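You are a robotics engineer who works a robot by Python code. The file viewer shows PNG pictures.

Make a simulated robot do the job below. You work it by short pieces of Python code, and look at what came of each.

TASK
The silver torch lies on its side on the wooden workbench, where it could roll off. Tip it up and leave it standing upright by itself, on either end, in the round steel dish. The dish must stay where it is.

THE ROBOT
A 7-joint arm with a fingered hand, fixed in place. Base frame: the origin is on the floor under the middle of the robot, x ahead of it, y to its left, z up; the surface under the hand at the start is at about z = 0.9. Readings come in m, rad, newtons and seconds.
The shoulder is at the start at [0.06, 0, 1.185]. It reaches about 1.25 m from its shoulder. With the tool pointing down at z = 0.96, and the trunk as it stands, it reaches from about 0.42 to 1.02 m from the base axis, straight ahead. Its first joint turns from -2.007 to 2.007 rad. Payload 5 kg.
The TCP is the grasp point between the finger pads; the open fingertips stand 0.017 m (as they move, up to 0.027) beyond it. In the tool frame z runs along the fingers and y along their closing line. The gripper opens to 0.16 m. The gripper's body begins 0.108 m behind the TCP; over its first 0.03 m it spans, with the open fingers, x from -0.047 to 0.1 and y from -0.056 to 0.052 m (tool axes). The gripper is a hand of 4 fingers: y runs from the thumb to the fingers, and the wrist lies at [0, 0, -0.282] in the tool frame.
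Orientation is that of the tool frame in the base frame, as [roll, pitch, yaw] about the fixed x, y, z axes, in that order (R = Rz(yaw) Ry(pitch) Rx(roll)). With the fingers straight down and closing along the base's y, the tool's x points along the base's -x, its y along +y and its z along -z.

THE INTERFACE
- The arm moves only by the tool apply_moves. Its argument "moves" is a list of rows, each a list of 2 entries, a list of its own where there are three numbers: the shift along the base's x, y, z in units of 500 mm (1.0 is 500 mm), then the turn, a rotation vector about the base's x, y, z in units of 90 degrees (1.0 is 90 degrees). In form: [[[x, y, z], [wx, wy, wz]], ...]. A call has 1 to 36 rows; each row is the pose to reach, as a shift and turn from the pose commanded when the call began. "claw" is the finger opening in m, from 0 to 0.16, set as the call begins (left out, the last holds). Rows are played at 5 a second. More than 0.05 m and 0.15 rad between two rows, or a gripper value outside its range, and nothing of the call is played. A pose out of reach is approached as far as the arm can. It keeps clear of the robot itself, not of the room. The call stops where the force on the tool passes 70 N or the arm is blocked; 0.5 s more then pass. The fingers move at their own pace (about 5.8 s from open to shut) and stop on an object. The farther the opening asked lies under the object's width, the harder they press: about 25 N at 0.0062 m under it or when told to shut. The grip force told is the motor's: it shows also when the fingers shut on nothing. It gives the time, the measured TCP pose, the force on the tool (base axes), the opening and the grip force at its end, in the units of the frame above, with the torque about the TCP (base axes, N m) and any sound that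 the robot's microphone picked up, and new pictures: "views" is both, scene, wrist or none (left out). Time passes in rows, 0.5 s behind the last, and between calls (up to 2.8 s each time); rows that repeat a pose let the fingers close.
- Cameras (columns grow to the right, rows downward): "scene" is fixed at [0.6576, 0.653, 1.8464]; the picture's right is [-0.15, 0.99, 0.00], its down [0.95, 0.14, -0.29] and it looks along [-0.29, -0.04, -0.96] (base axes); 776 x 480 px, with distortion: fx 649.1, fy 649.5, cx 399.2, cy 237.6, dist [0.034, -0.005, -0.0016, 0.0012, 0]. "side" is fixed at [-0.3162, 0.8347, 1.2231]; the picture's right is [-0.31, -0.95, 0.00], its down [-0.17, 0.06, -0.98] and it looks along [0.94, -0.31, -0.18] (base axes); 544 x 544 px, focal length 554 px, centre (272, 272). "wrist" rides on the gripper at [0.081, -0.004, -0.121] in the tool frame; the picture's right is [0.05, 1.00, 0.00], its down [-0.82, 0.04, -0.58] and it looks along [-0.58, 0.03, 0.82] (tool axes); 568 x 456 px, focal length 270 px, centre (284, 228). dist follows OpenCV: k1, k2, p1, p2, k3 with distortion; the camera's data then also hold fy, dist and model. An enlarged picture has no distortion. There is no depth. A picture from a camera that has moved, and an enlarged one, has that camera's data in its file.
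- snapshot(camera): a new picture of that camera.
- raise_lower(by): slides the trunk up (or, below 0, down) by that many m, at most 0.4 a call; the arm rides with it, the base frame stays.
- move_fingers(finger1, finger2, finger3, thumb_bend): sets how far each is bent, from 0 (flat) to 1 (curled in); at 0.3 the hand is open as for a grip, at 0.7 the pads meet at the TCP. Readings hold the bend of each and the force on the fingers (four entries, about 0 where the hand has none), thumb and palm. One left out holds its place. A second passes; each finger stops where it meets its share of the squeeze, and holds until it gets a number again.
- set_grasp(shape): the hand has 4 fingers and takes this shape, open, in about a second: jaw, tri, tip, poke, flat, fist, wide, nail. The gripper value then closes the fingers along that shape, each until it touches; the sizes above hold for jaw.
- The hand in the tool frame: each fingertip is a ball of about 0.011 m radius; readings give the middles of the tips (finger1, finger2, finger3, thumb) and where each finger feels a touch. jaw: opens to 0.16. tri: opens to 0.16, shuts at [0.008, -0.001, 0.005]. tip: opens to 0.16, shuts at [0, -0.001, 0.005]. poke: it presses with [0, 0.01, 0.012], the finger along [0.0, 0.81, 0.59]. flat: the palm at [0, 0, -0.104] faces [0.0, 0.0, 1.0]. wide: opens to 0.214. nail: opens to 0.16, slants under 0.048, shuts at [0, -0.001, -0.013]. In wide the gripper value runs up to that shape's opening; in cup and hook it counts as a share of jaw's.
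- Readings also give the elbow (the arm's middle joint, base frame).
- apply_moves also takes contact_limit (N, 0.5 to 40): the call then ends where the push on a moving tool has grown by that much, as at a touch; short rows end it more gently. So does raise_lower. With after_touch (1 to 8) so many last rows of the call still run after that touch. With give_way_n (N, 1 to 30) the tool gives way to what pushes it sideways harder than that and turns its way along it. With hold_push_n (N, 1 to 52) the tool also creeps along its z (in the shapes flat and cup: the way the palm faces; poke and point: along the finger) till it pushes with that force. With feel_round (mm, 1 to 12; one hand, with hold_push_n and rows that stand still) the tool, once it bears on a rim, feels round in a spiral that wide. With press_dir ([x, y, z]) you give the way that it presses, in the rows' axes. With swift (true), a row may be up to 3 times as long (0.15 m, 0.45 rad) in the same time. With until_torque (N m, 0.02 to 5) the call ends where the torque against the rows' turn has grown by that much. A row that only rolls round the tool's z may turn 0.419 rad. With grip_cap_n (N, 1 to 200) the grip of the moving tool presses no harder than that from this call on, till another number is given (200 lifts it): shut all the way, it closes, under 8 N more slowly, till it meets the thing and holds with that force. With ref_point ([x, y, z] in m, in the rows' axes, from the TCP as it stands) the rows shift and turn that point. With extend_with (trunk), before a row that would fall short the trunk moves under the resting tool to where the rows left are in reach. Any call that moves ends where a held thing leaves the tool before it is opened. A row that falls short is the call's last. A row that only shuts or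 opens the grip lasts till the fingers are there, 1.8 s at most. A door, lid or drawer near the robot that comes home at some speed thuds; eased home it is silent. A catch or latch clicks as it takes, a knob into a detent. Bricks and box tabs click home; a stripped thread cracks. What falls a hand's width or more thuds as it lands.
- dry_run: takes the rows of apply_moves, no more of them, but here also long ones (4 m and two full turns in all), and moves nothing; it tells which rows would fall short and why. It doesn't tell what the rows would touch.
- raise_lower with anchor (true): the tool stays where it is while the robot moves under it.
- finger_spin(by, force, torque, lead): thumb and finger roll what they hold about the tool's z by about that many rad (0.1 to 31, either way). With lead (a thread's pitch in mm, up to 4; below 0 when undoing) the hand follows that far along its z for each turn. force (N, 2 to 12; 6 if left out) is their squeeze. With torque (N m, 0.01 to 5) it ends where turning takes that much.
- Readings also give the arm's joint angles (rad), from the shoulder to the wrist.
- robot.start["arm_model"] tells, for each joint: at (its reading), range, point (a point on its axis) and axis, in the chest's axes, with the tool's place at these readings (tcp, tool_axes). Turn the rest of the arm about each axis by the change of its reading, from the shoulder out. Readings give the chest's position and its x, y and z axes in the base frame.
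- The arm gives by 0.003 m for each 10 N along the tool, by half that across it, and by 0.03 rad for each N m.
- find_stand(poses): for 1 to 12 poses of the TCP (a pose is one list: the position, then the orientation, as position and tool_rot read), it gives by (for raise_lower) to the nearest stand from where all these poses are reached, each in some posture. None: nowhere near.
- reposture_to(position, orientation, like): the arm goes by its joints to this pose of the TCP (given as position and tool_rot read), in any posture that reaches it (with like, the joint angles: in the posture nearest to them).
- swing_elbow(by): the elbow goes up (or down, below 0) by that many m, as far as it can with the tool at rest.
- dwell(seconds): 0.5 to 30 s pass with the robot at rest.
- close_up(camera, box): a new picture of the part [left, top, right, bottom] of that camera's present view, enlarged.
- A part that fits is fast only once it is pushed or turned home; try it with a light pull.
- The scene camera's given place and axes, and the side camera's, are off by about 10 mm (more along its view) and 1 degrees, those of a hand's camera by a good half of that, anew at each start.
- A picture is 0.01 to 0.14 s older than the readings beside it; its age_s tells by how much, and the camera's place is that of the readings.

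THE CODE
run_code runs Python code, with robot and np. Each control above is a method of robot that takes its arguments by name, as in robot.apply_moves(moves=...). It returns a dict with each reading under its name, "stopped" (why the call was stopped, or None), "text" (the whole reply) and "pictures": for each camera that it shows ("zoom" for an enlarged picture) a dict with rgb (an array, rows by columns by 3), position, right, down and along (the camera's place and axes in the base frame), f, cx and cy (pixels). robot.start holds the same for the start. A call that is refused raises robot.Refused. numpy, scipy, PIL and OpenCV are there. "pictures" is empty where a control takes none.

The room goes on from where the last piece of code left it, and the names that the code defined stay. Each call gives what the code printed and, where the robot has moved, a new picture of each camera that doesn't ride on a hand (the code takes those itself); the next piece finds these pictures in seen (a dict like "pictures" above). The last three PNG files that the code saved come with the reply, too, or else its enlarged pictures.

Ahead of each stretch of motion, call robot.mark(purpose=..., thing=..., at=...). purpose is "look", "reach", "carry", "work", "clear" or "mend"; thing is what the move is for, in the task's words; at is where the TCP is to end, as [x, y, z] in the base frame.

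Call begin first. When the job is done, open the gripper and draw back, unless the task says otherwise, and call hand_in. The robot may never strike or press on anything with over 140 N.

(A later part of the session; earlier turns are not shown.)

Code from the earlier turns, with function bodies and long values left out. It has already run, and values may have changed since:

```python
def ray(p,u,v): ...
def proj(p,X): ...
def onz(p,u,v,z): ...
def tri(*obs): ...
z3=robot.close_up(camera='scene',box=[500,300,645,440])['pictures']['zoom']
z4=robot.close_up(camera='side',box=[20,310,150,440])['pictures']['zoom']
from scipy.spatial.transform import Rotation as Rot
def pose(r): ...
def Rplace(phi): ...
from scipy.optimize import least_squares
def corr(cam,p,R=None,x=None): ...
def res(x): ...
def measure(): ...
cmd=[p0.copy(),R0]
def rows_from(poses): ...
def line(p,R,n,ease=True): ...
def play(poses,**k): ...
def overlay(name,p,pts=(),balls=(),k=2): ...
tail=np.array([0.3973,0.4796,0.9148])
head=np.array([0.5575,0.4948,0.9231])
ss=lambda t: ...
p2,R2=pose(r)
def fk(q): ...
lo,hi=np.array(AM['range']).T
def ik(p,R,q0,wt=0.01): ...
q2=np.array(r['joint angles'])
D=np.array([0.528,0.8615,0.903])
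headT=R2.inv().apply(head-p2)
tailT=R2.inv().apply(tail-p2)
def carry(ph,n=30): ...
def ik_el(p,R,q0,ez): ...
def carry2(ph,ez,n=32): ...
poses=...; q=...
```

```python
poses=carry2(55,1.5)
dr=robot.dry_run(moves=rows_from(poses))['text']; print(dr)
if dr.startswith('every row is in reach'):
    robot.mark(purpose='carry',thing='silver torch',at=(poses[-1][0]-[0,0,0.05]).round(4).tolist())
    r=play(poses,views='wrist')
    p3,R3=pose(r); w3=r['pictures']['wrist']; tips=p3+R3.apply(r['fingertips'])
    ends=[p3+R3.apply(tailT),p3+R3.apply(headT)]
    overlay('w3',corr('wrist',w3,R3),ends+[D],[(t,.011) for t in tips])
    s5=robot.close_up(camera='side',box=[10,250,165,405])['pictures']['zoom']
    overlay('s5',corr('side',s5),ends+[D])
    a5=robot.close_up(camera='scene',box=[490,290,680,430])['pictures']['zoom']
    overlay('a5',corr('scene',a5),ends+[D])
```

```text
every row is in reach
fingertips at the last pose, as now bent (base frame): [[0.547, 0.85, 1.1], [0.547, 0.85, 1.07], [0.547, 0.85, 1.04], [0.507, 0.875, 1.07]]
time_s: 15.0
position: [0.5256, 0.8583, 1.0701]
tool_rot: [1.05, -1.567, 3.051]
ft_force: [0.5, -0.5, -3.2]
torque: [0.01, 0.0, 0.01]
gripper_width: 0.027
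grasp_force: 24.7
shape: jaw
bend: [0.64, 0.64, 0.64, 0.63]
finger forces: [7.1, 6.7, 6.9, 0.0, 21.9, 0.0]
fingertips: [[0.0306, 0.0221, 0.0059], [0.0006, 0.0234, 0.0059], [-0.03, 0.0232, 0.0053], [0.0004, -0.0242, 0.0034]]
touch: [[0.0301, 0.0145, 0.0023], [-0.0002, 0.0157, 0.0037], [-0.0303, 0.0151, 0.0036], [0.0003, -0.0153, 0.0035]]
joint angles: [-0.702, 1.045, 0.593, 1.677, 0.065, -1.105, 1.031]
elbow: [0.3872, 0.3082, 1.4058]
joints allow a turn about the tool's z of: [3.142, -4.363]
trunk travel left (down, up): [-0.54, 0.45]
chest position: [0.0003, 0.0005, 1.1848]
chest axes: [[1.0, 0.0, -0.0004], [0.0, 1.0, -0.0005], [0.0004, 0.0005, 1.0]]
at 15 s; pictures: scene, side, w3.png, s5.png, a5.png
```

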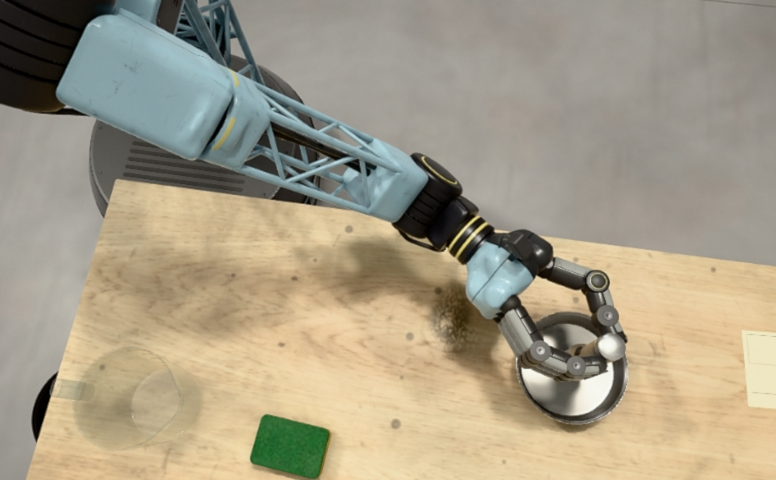

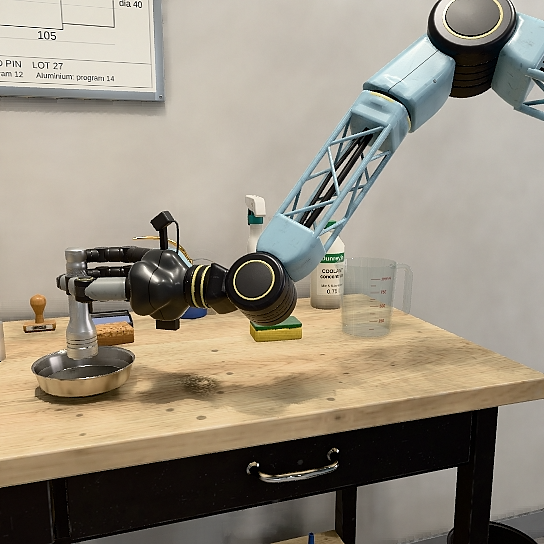

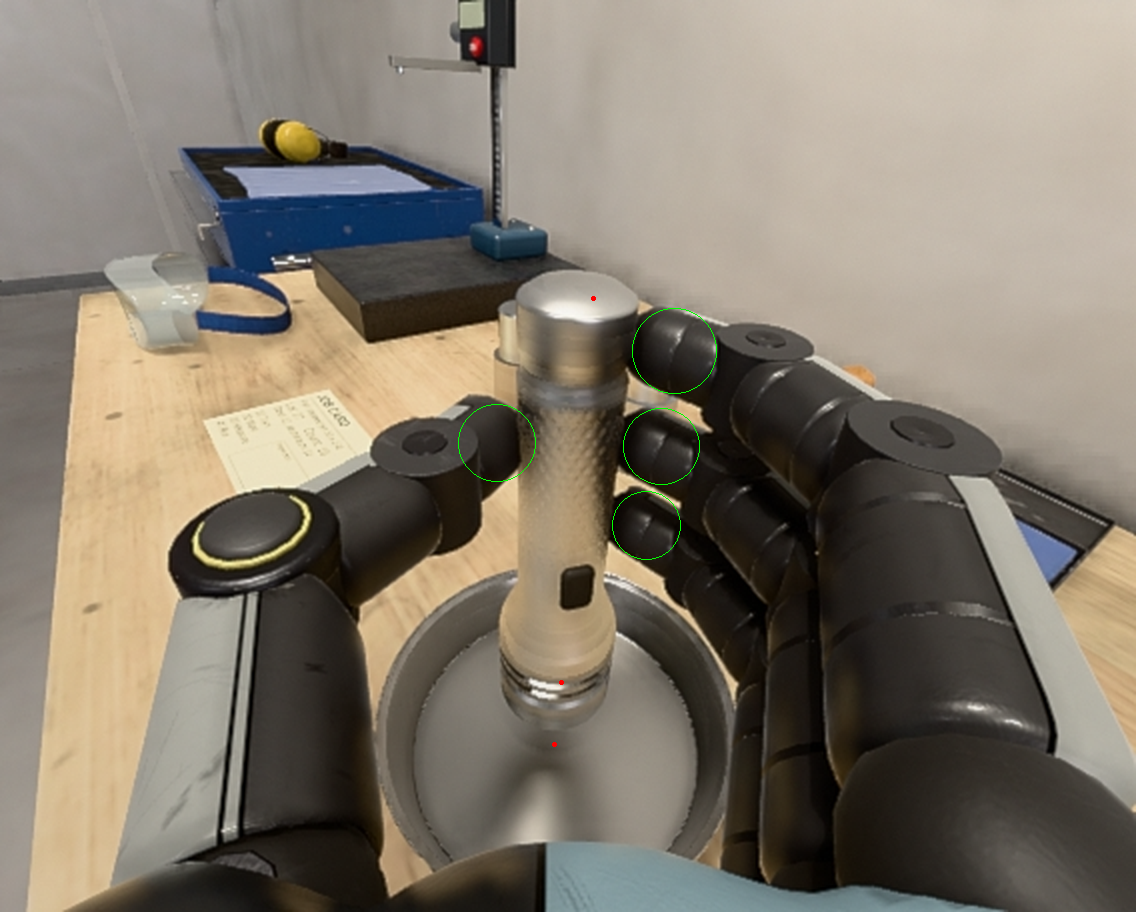

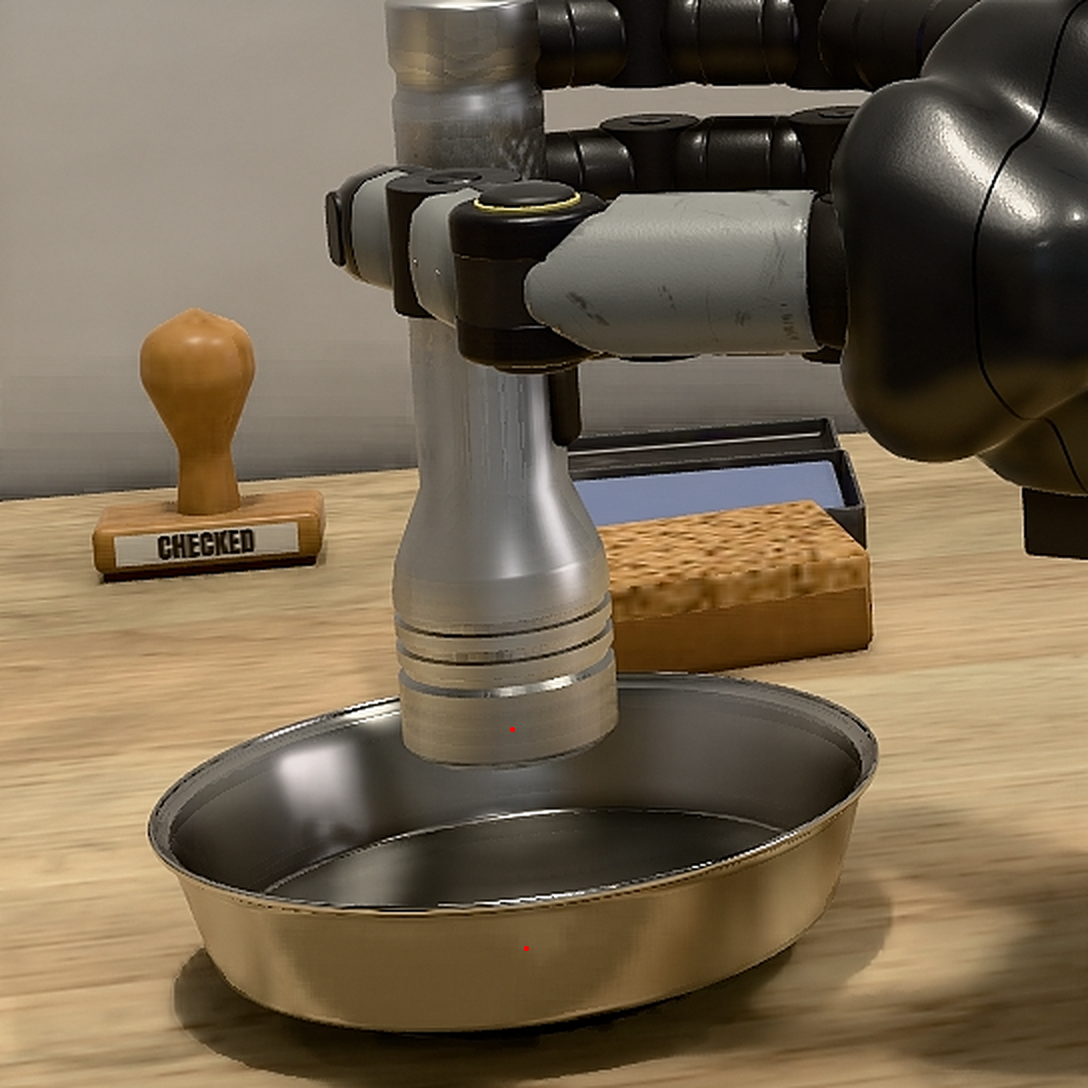

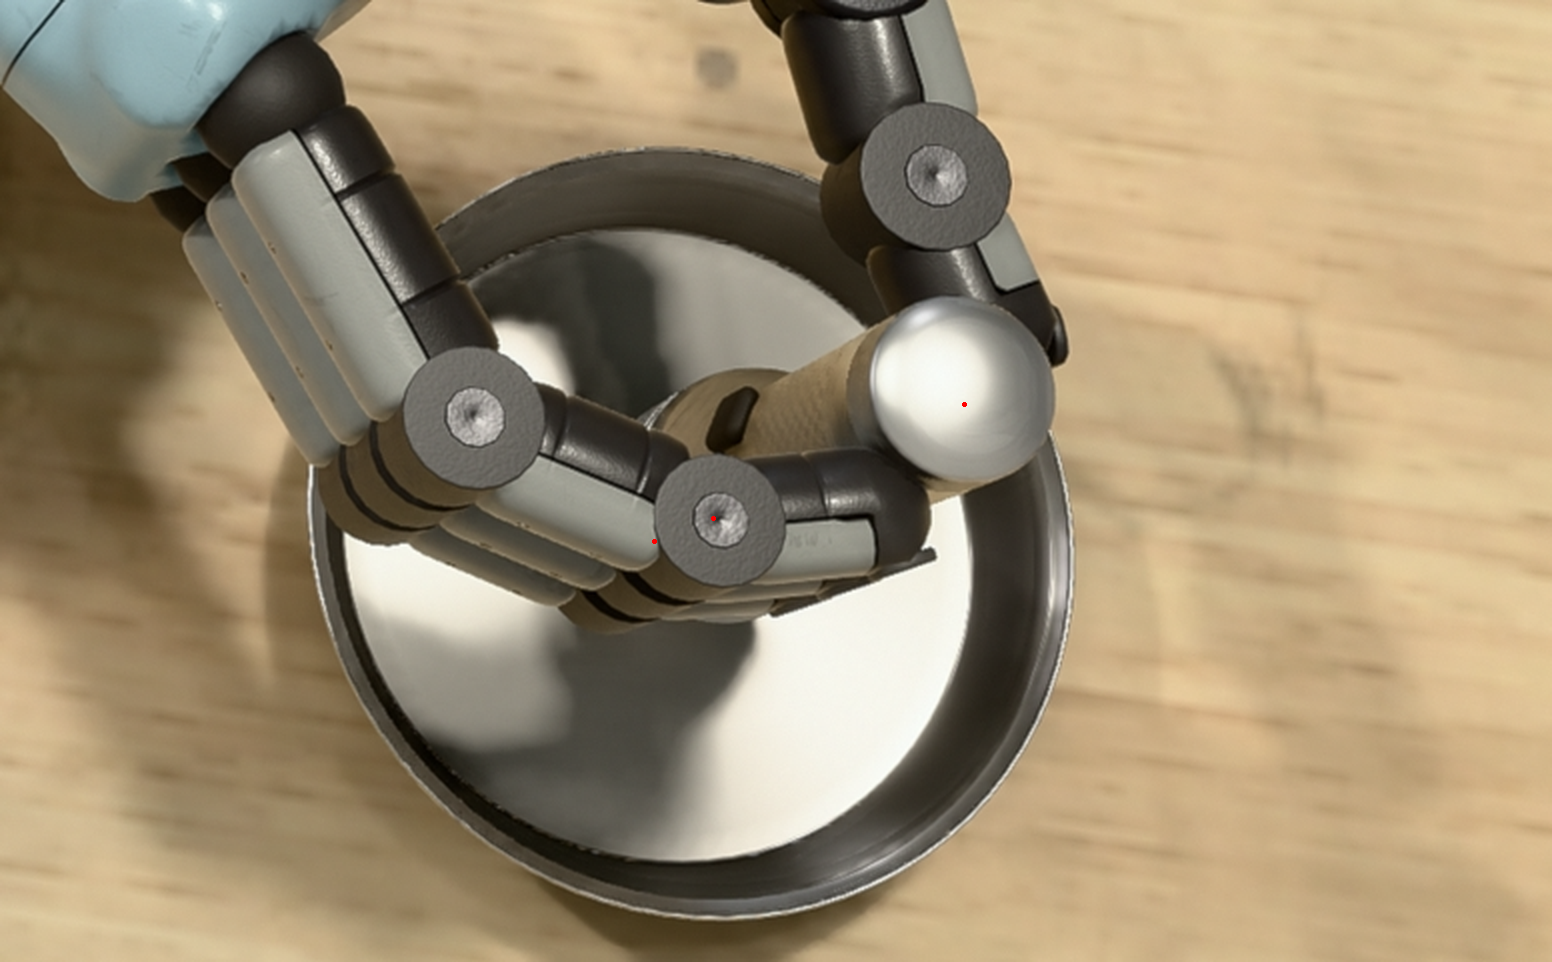

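```python
dz=[.005,.010,.015,.020,.025,.030,.035,.039,.0425,.045,.0465]+list(np.arange(.0475,.058,.001))
poses=[(cmd[0]-[0,0,d],cmd[1]) for d in dz]
r=play(poses,contact_limit=3.0,views='wrist')
p4,R4=pose(r); print('head',p4+R4.apply(headT),'axis',R4.apply([1,0,0]))
overlay('w4',r['pictures']['wrist'])
s6=robot.close_up(camera='side',box=[10,260,165,415])['pictures']['zoom']
overlay('s6',corr('side',s6),[D,D+[0,0,.16]])
```

```text
time_s: 17.5
position: [0.5254, 0.8597, 1.0323]
tool_rot: [0.615, -1.569, -2.793]
ft_force: [1.2, -0.2, -0.7]
torque: [-0.02, 0.02, 0.0]
gripper_width: 0.027
grasp_force: 24.9
shape: jaw
bend: [0.64, 0.64, 0.64, 0.63]
finger forces: [7.2, 6.8, 7.3, 0.1, 22.2, 0.0]
fingertips: [[0.0306, 0.0221, 0.0059], [0.0006, 0.0234, 0.0059], [-0.03, 0.0232, 0.0053], [0.0004, -0.0242, 0.0034]]
touch: [[0.0296, 0.0148, 0.0028], [-0.0002, 0.015, 0.0027], [-0.0303, 0.0151, 0.0035], [-0.0005, -0.0158, 0.0023]]
joint angles: [-0.71, 1.108, 0.583, 1.655, 0.033, -1.136, 1.04]
elbow: [0.396, 0.3198, 1.3737]
joints allow a turn about the tool's z of: [2.967, -4.363]
trunk travel left (down, up): [-0.54, 0.45]
chest position: [-0.0, 0.0004, 1.1848]
chest axes: [[1.0, 0.0, -0.0001], [0.0, 1.0, -0.0004], [0.0001, 0.0004, 1.0]]
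stopped in row 10: the force on the tool changed by as much as was asked; the commanded pose now lies on the row's line, as far along as the tool got
head [0.5282 0.8629 0.9149] axis [-0.0017 -0.0006  1.    ]
at 17 s; pictures: scene, side, w4.png, s6.png
```

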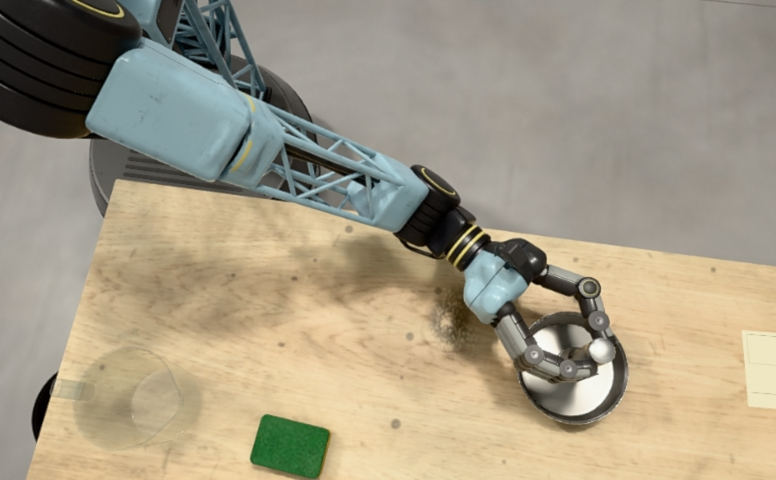

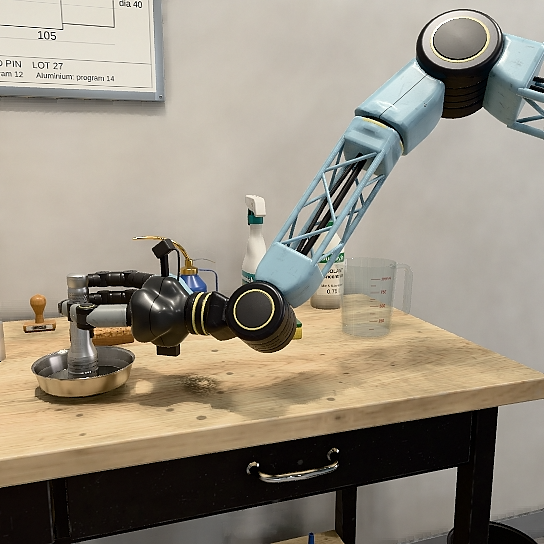

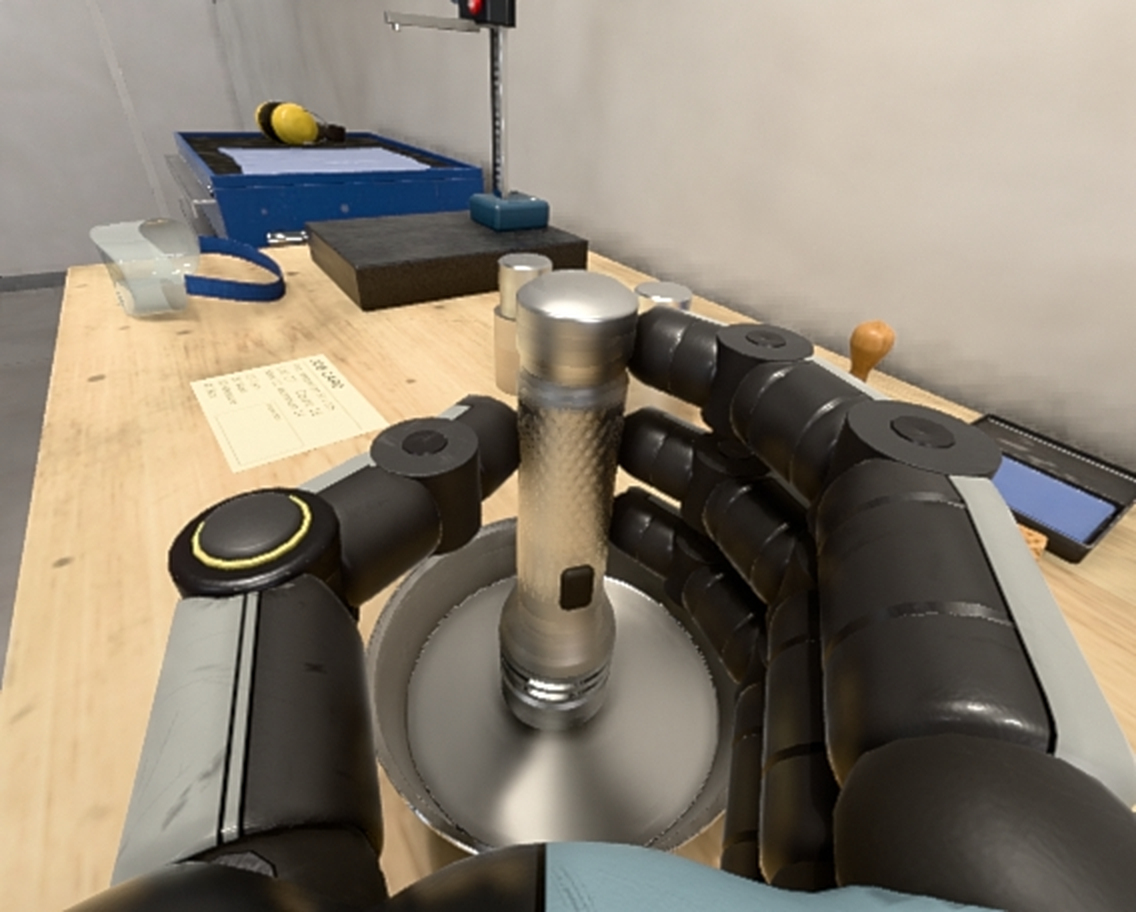

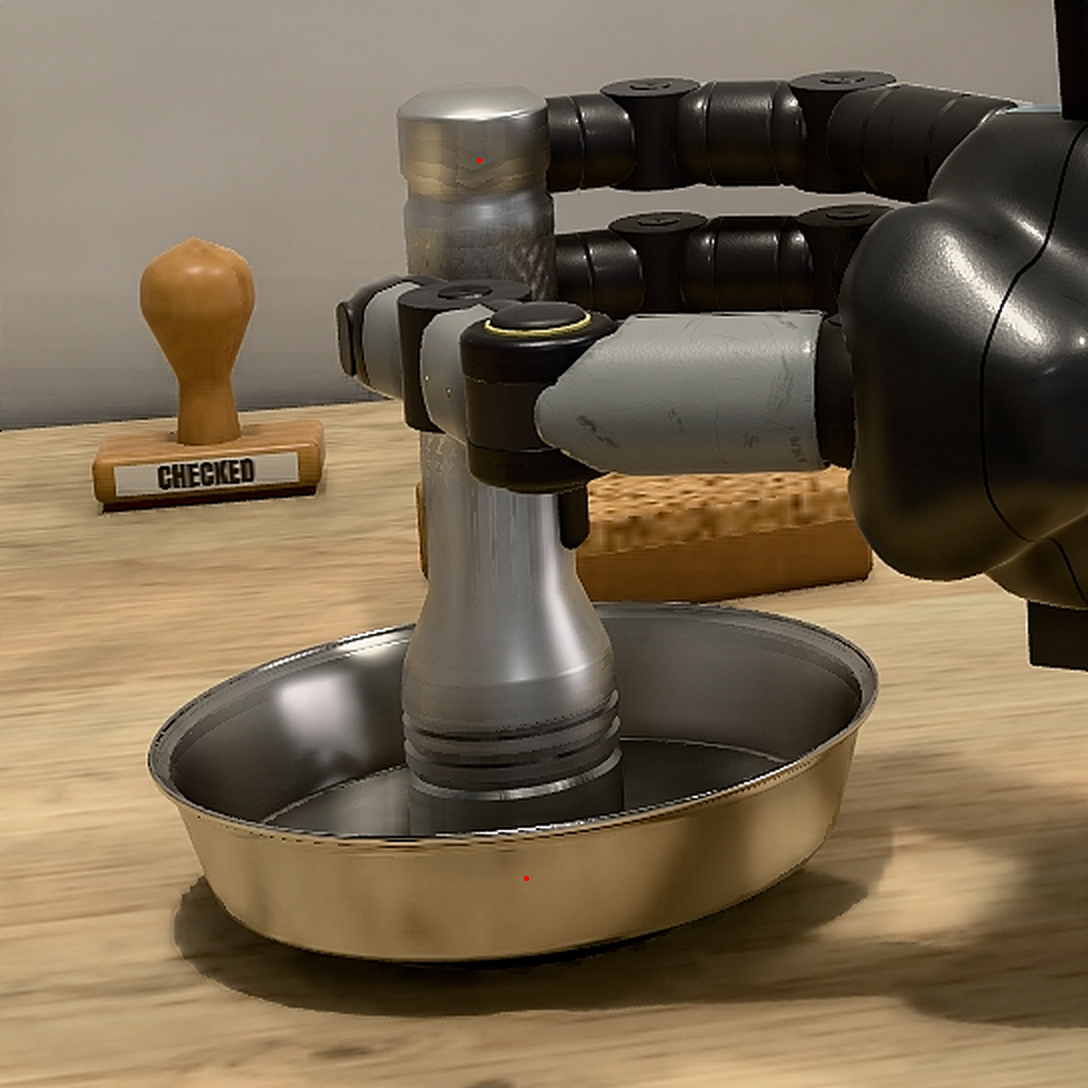

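```python
sc=[(214,230),(528,245),(365,80),(380,396),(258,125),(480,350)]
sdp=[(118,279),(160,257),(220,241),(300,231),(360,232),(420,243)]
for z in (0.903,0.907,0.911,0.915,0.919):
    A=np.array([onz(corr('scene',z3),u,v,z) for u,v in sc]); C=onz(corr('scene',z3),370,236,z)
    B=np.array([onz(corr('side',z4),u,v,z) for u,v in sdp])
    print(z,np.linalg.norm(A-C,axis=1).mean().round(4),np.linalg.norm(B-C,axis=1).round(4))
x=robot.close_up(camera='wrist',box=[215,295,345,400]); overlay('c6',x['pictures']['zoom']); print(x.get('ft_force'))
```

```text
0.903 0.0631 [0.0789 0.0866 0.0897 0.0903 0.0875 0.0822]
0.907 0.0628 [0.071  0.0764 0.078  0.0781 0.0761 0.073 ]
0.911 0.0625 [0.0643 0.0667 0.0665 0.0659 0.0649 0.0647]
0.915 0.0623 [0.0592 0.0579 0.0552 0.0538 0.0541 0.0576]
0.919 0.062 [0.0561 0.0505 0.0444 0.0417 0.044  0.0524]
None
at 17 s; pictures: c6.png
```

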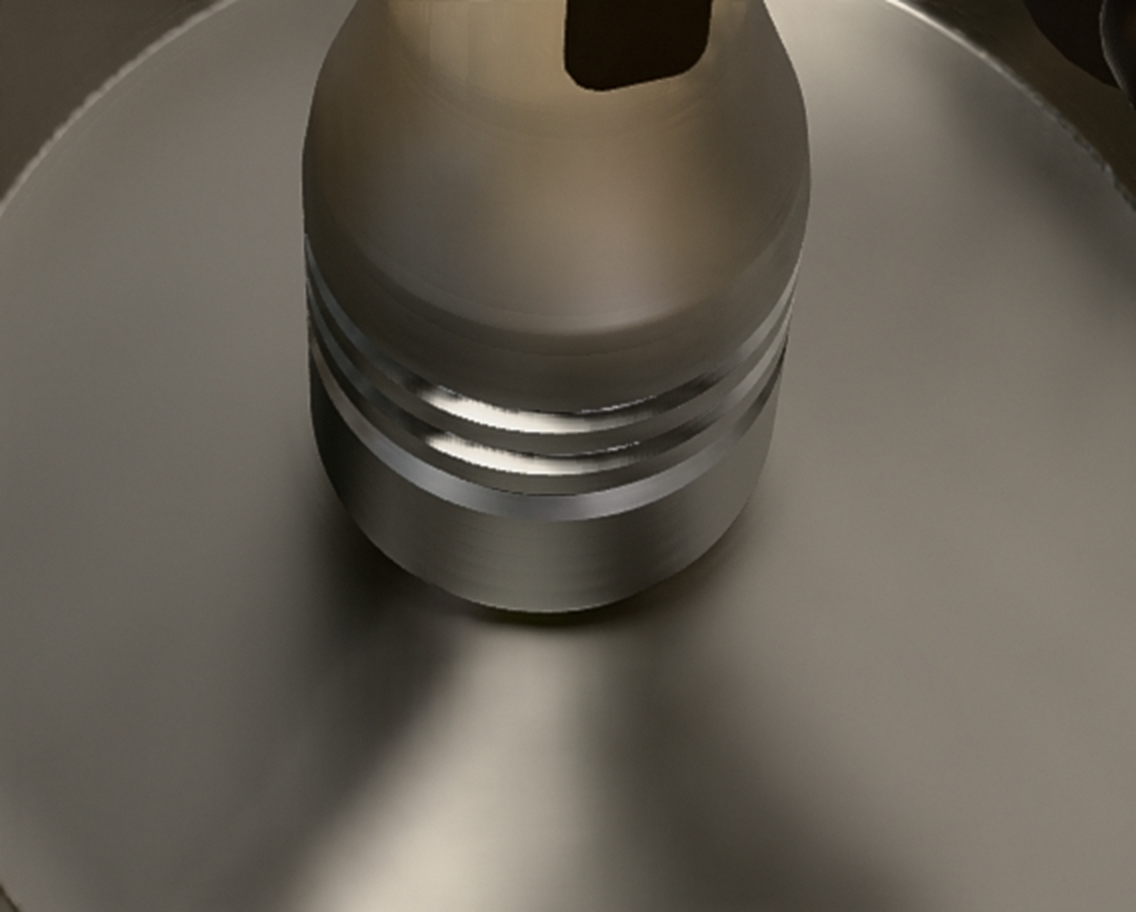

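```python
r=robot.dwell(seconds=0.5); print(r['mean force'],r['position'])
if r['mean force'][2]>-1.5:
    back=p4-R4.apply([0,0,0.12])+[0,0,0.08]
    robot.mark(purpose='clear',thing='silver torch',at=back.round(4).tolist())
    r=play([(cmd[0].copy(),cmd[1])],claw=0.07,views='wrist')
    overlay('w5',r['pictures']['wrist'])
    s7=robot.close_up(camera='side',box=[10,260,165,415])['pictures']['zoom']
    overlay('s7',corr('side',s7),[D+[0,0,.01],D+[0,0,.172]])
```

```text
[-0.03, 0.23, -1.38] [0.5255, 0.8598, 1.0324]
time_s: 19.7
position: [0.5257, 0.8592, 1.0319]
tool_rot: [0.544, -1.568, -2.726]
ft_force: [-0.6, -0.8, 0.0]
mean force: [0.19, 0.21, -0.13]
torque: [0.01, -0.02, -0.04]
gripper_width: 0.0693
grasp_force: 0.2
shape: jaw
bend: [0.53, 0.53, 0.53, 0.52]
finger forces: [0.0, 0.1, 0.0, 0.0, 0.1, 0.0]
fingertips: [[0.0303, 0.0453, 0.0058], [0.0002, 0.0444, 0.0055], [-0.0302, 0.0453, 0.006], [0.0001, -0.0469, 0.0039]]
joint angles: [-0.71, 1.108, 0.581, 1.655, 0.031, -1.138, 1.04]
elbow: [0.3943, 0.3189, 1.378]
joints allow a turn about the tool's z of: [2.967, -4.363]
trunk travel left (down, up): [-0.54, 0.45]
chest position: [-0.0, 0.0004, 1.1849]
chest axes: [[1.0, 0.0, -0.0001], [0.0, 1.0, -0.0004], [0.0001, 0.0004, 1.0]]
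at 20 s; pictures: scene, side, w5.png, s7.png
```

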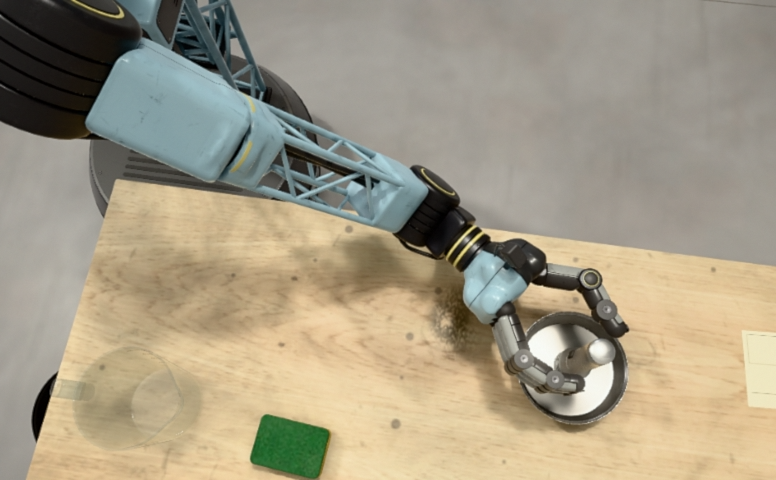

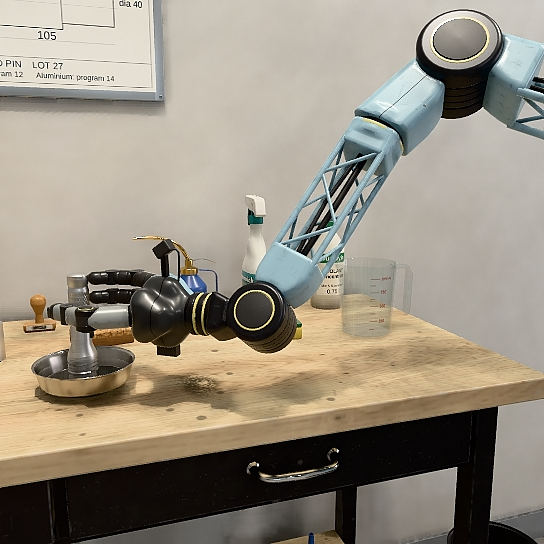

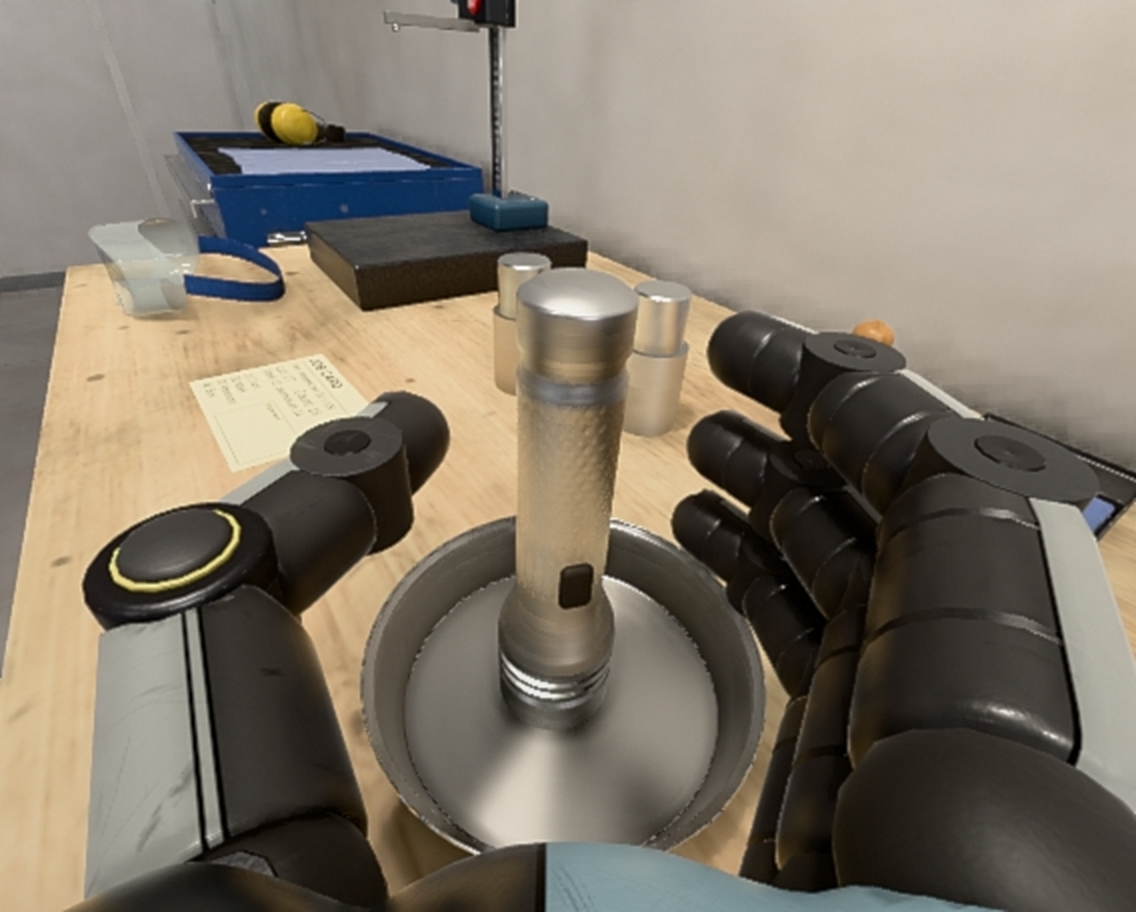

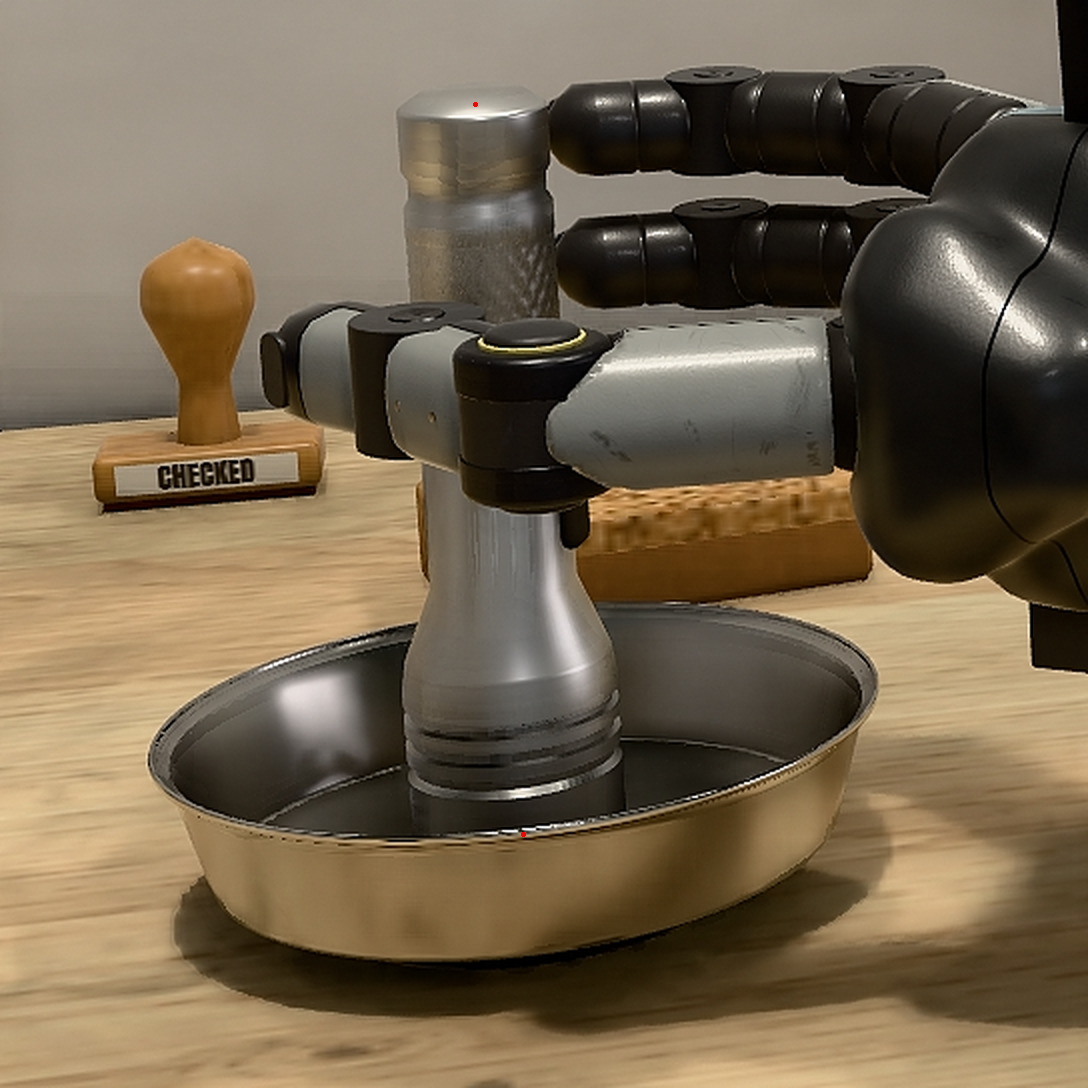

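```python
poses=line(back,cmd[1],11)
dr=robot.dry_run(moves=rows_from(poses))['text']; print(dr)
if dr.startswith('every row is in reach'):
    r=play(poses,claw=0.13,views='wrist')
    overlay('w6',r['pictures']['wrist'],k=1)
    s8=robot.close_up(camera='side',box=[10,260,165,415])['pictures']['zoom']
    overlay('s8',corr('side',s8),[D+[0,0,.01],D+[0,0,.172]],k=1)
    overlay('a8',robot.close_up(camera='scene',box=[500,300,645,440])['pictures']['zoom'],k=1)
```

```text
every row is in reach
fingertips at the last pose, as now bent (base frame): [[0.496, 0.739, 1.143], [0.496, 0.739, 1.113], [0.496, 0.739, 1.083], [0.42, 0.791, 1.113]]
time_s: 22.2
position: [0.4559, 0.7596, 1.1131]
tool_rot: [0.701, -1.569, -2.882]
ft_force: [0.5, 0.2, 0.5]
torque: [0.0, -0.05, -0.01]
gripper_width: 0.1287
grasp_force: 0.0
shape: jaw
bend: [0.38, 0.38, 0.38, 0.38]
finger forces: [0.0, 0.0, 0.1, 0.0, 0.0, 0.1]
fingertips: [[0.0297, 0.0753, 0.0063], [0.0, 0.0751, 0.0065], [-0.0293, 0.0753, 0.0062], [-0.0008, -0.0774, 0.0045]]
joint angles: [-0.627, 0.874, 0.656, 2.025, 0.115, -1.274, 1.044]
elbow: [0.3738, 0.2609, 1.4793]
joints allow a turn about the tool's z of: [3.142, -4.538]
trunk travel left (down, up): [-0.54, 0.45]
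chest position: [-0.0001, 0.0002, 1.1848]
chest axes: [[1.0, 0.0, 0.0], [0.0, 1.0, -0.0003], [0.0, 0.0003, 1.0]]
at 22 s; pictures: scene, side, w6.png, s8.png, a8.png
```

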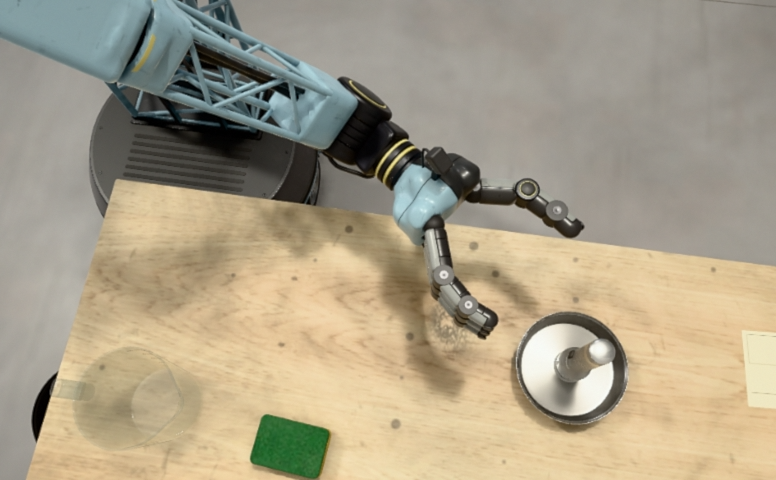

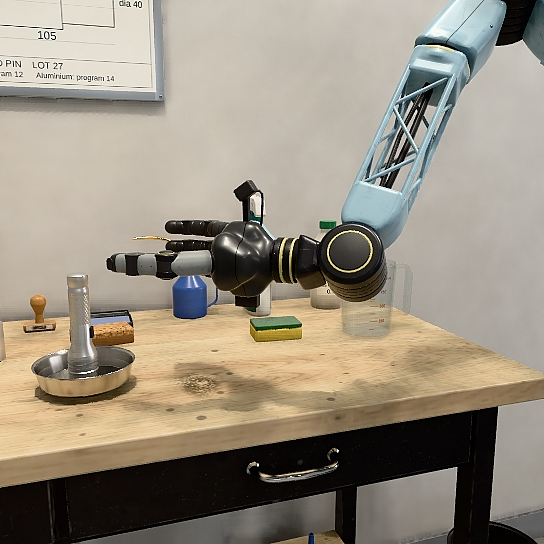

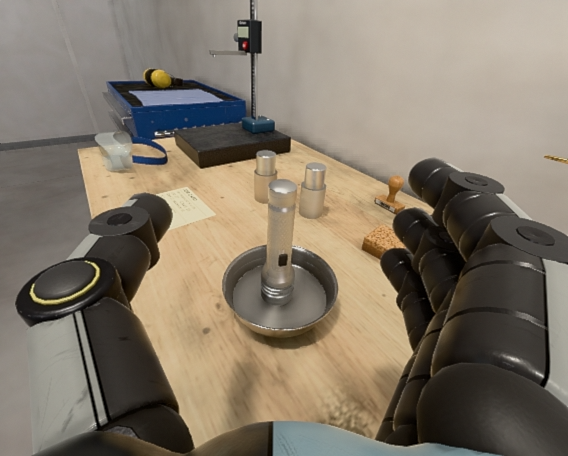

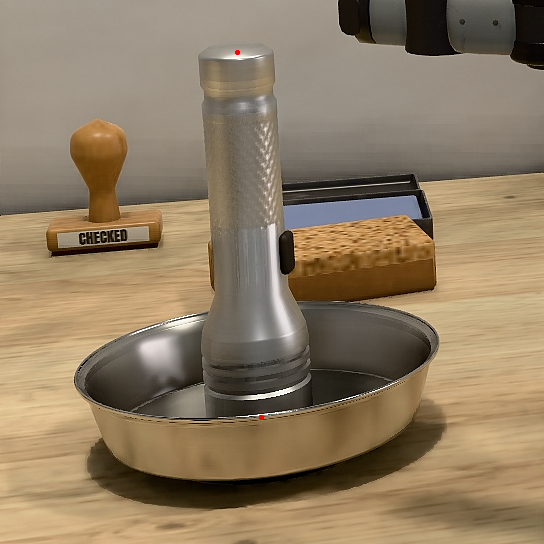

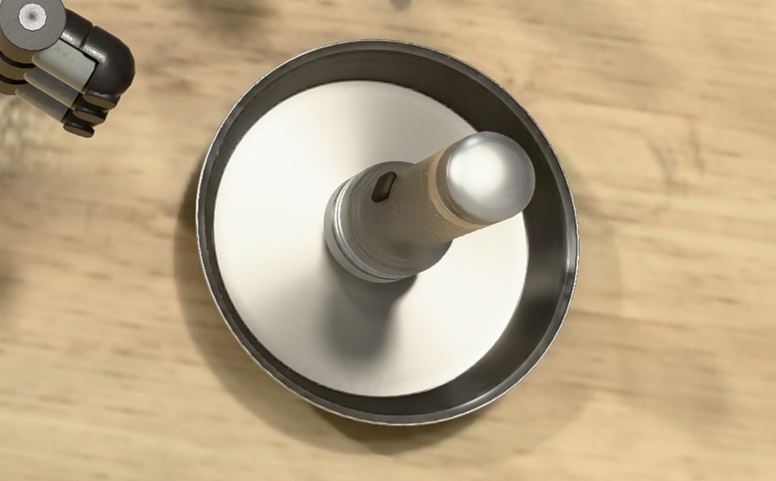

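Request:
hand_in()

```text
Handed in.
```

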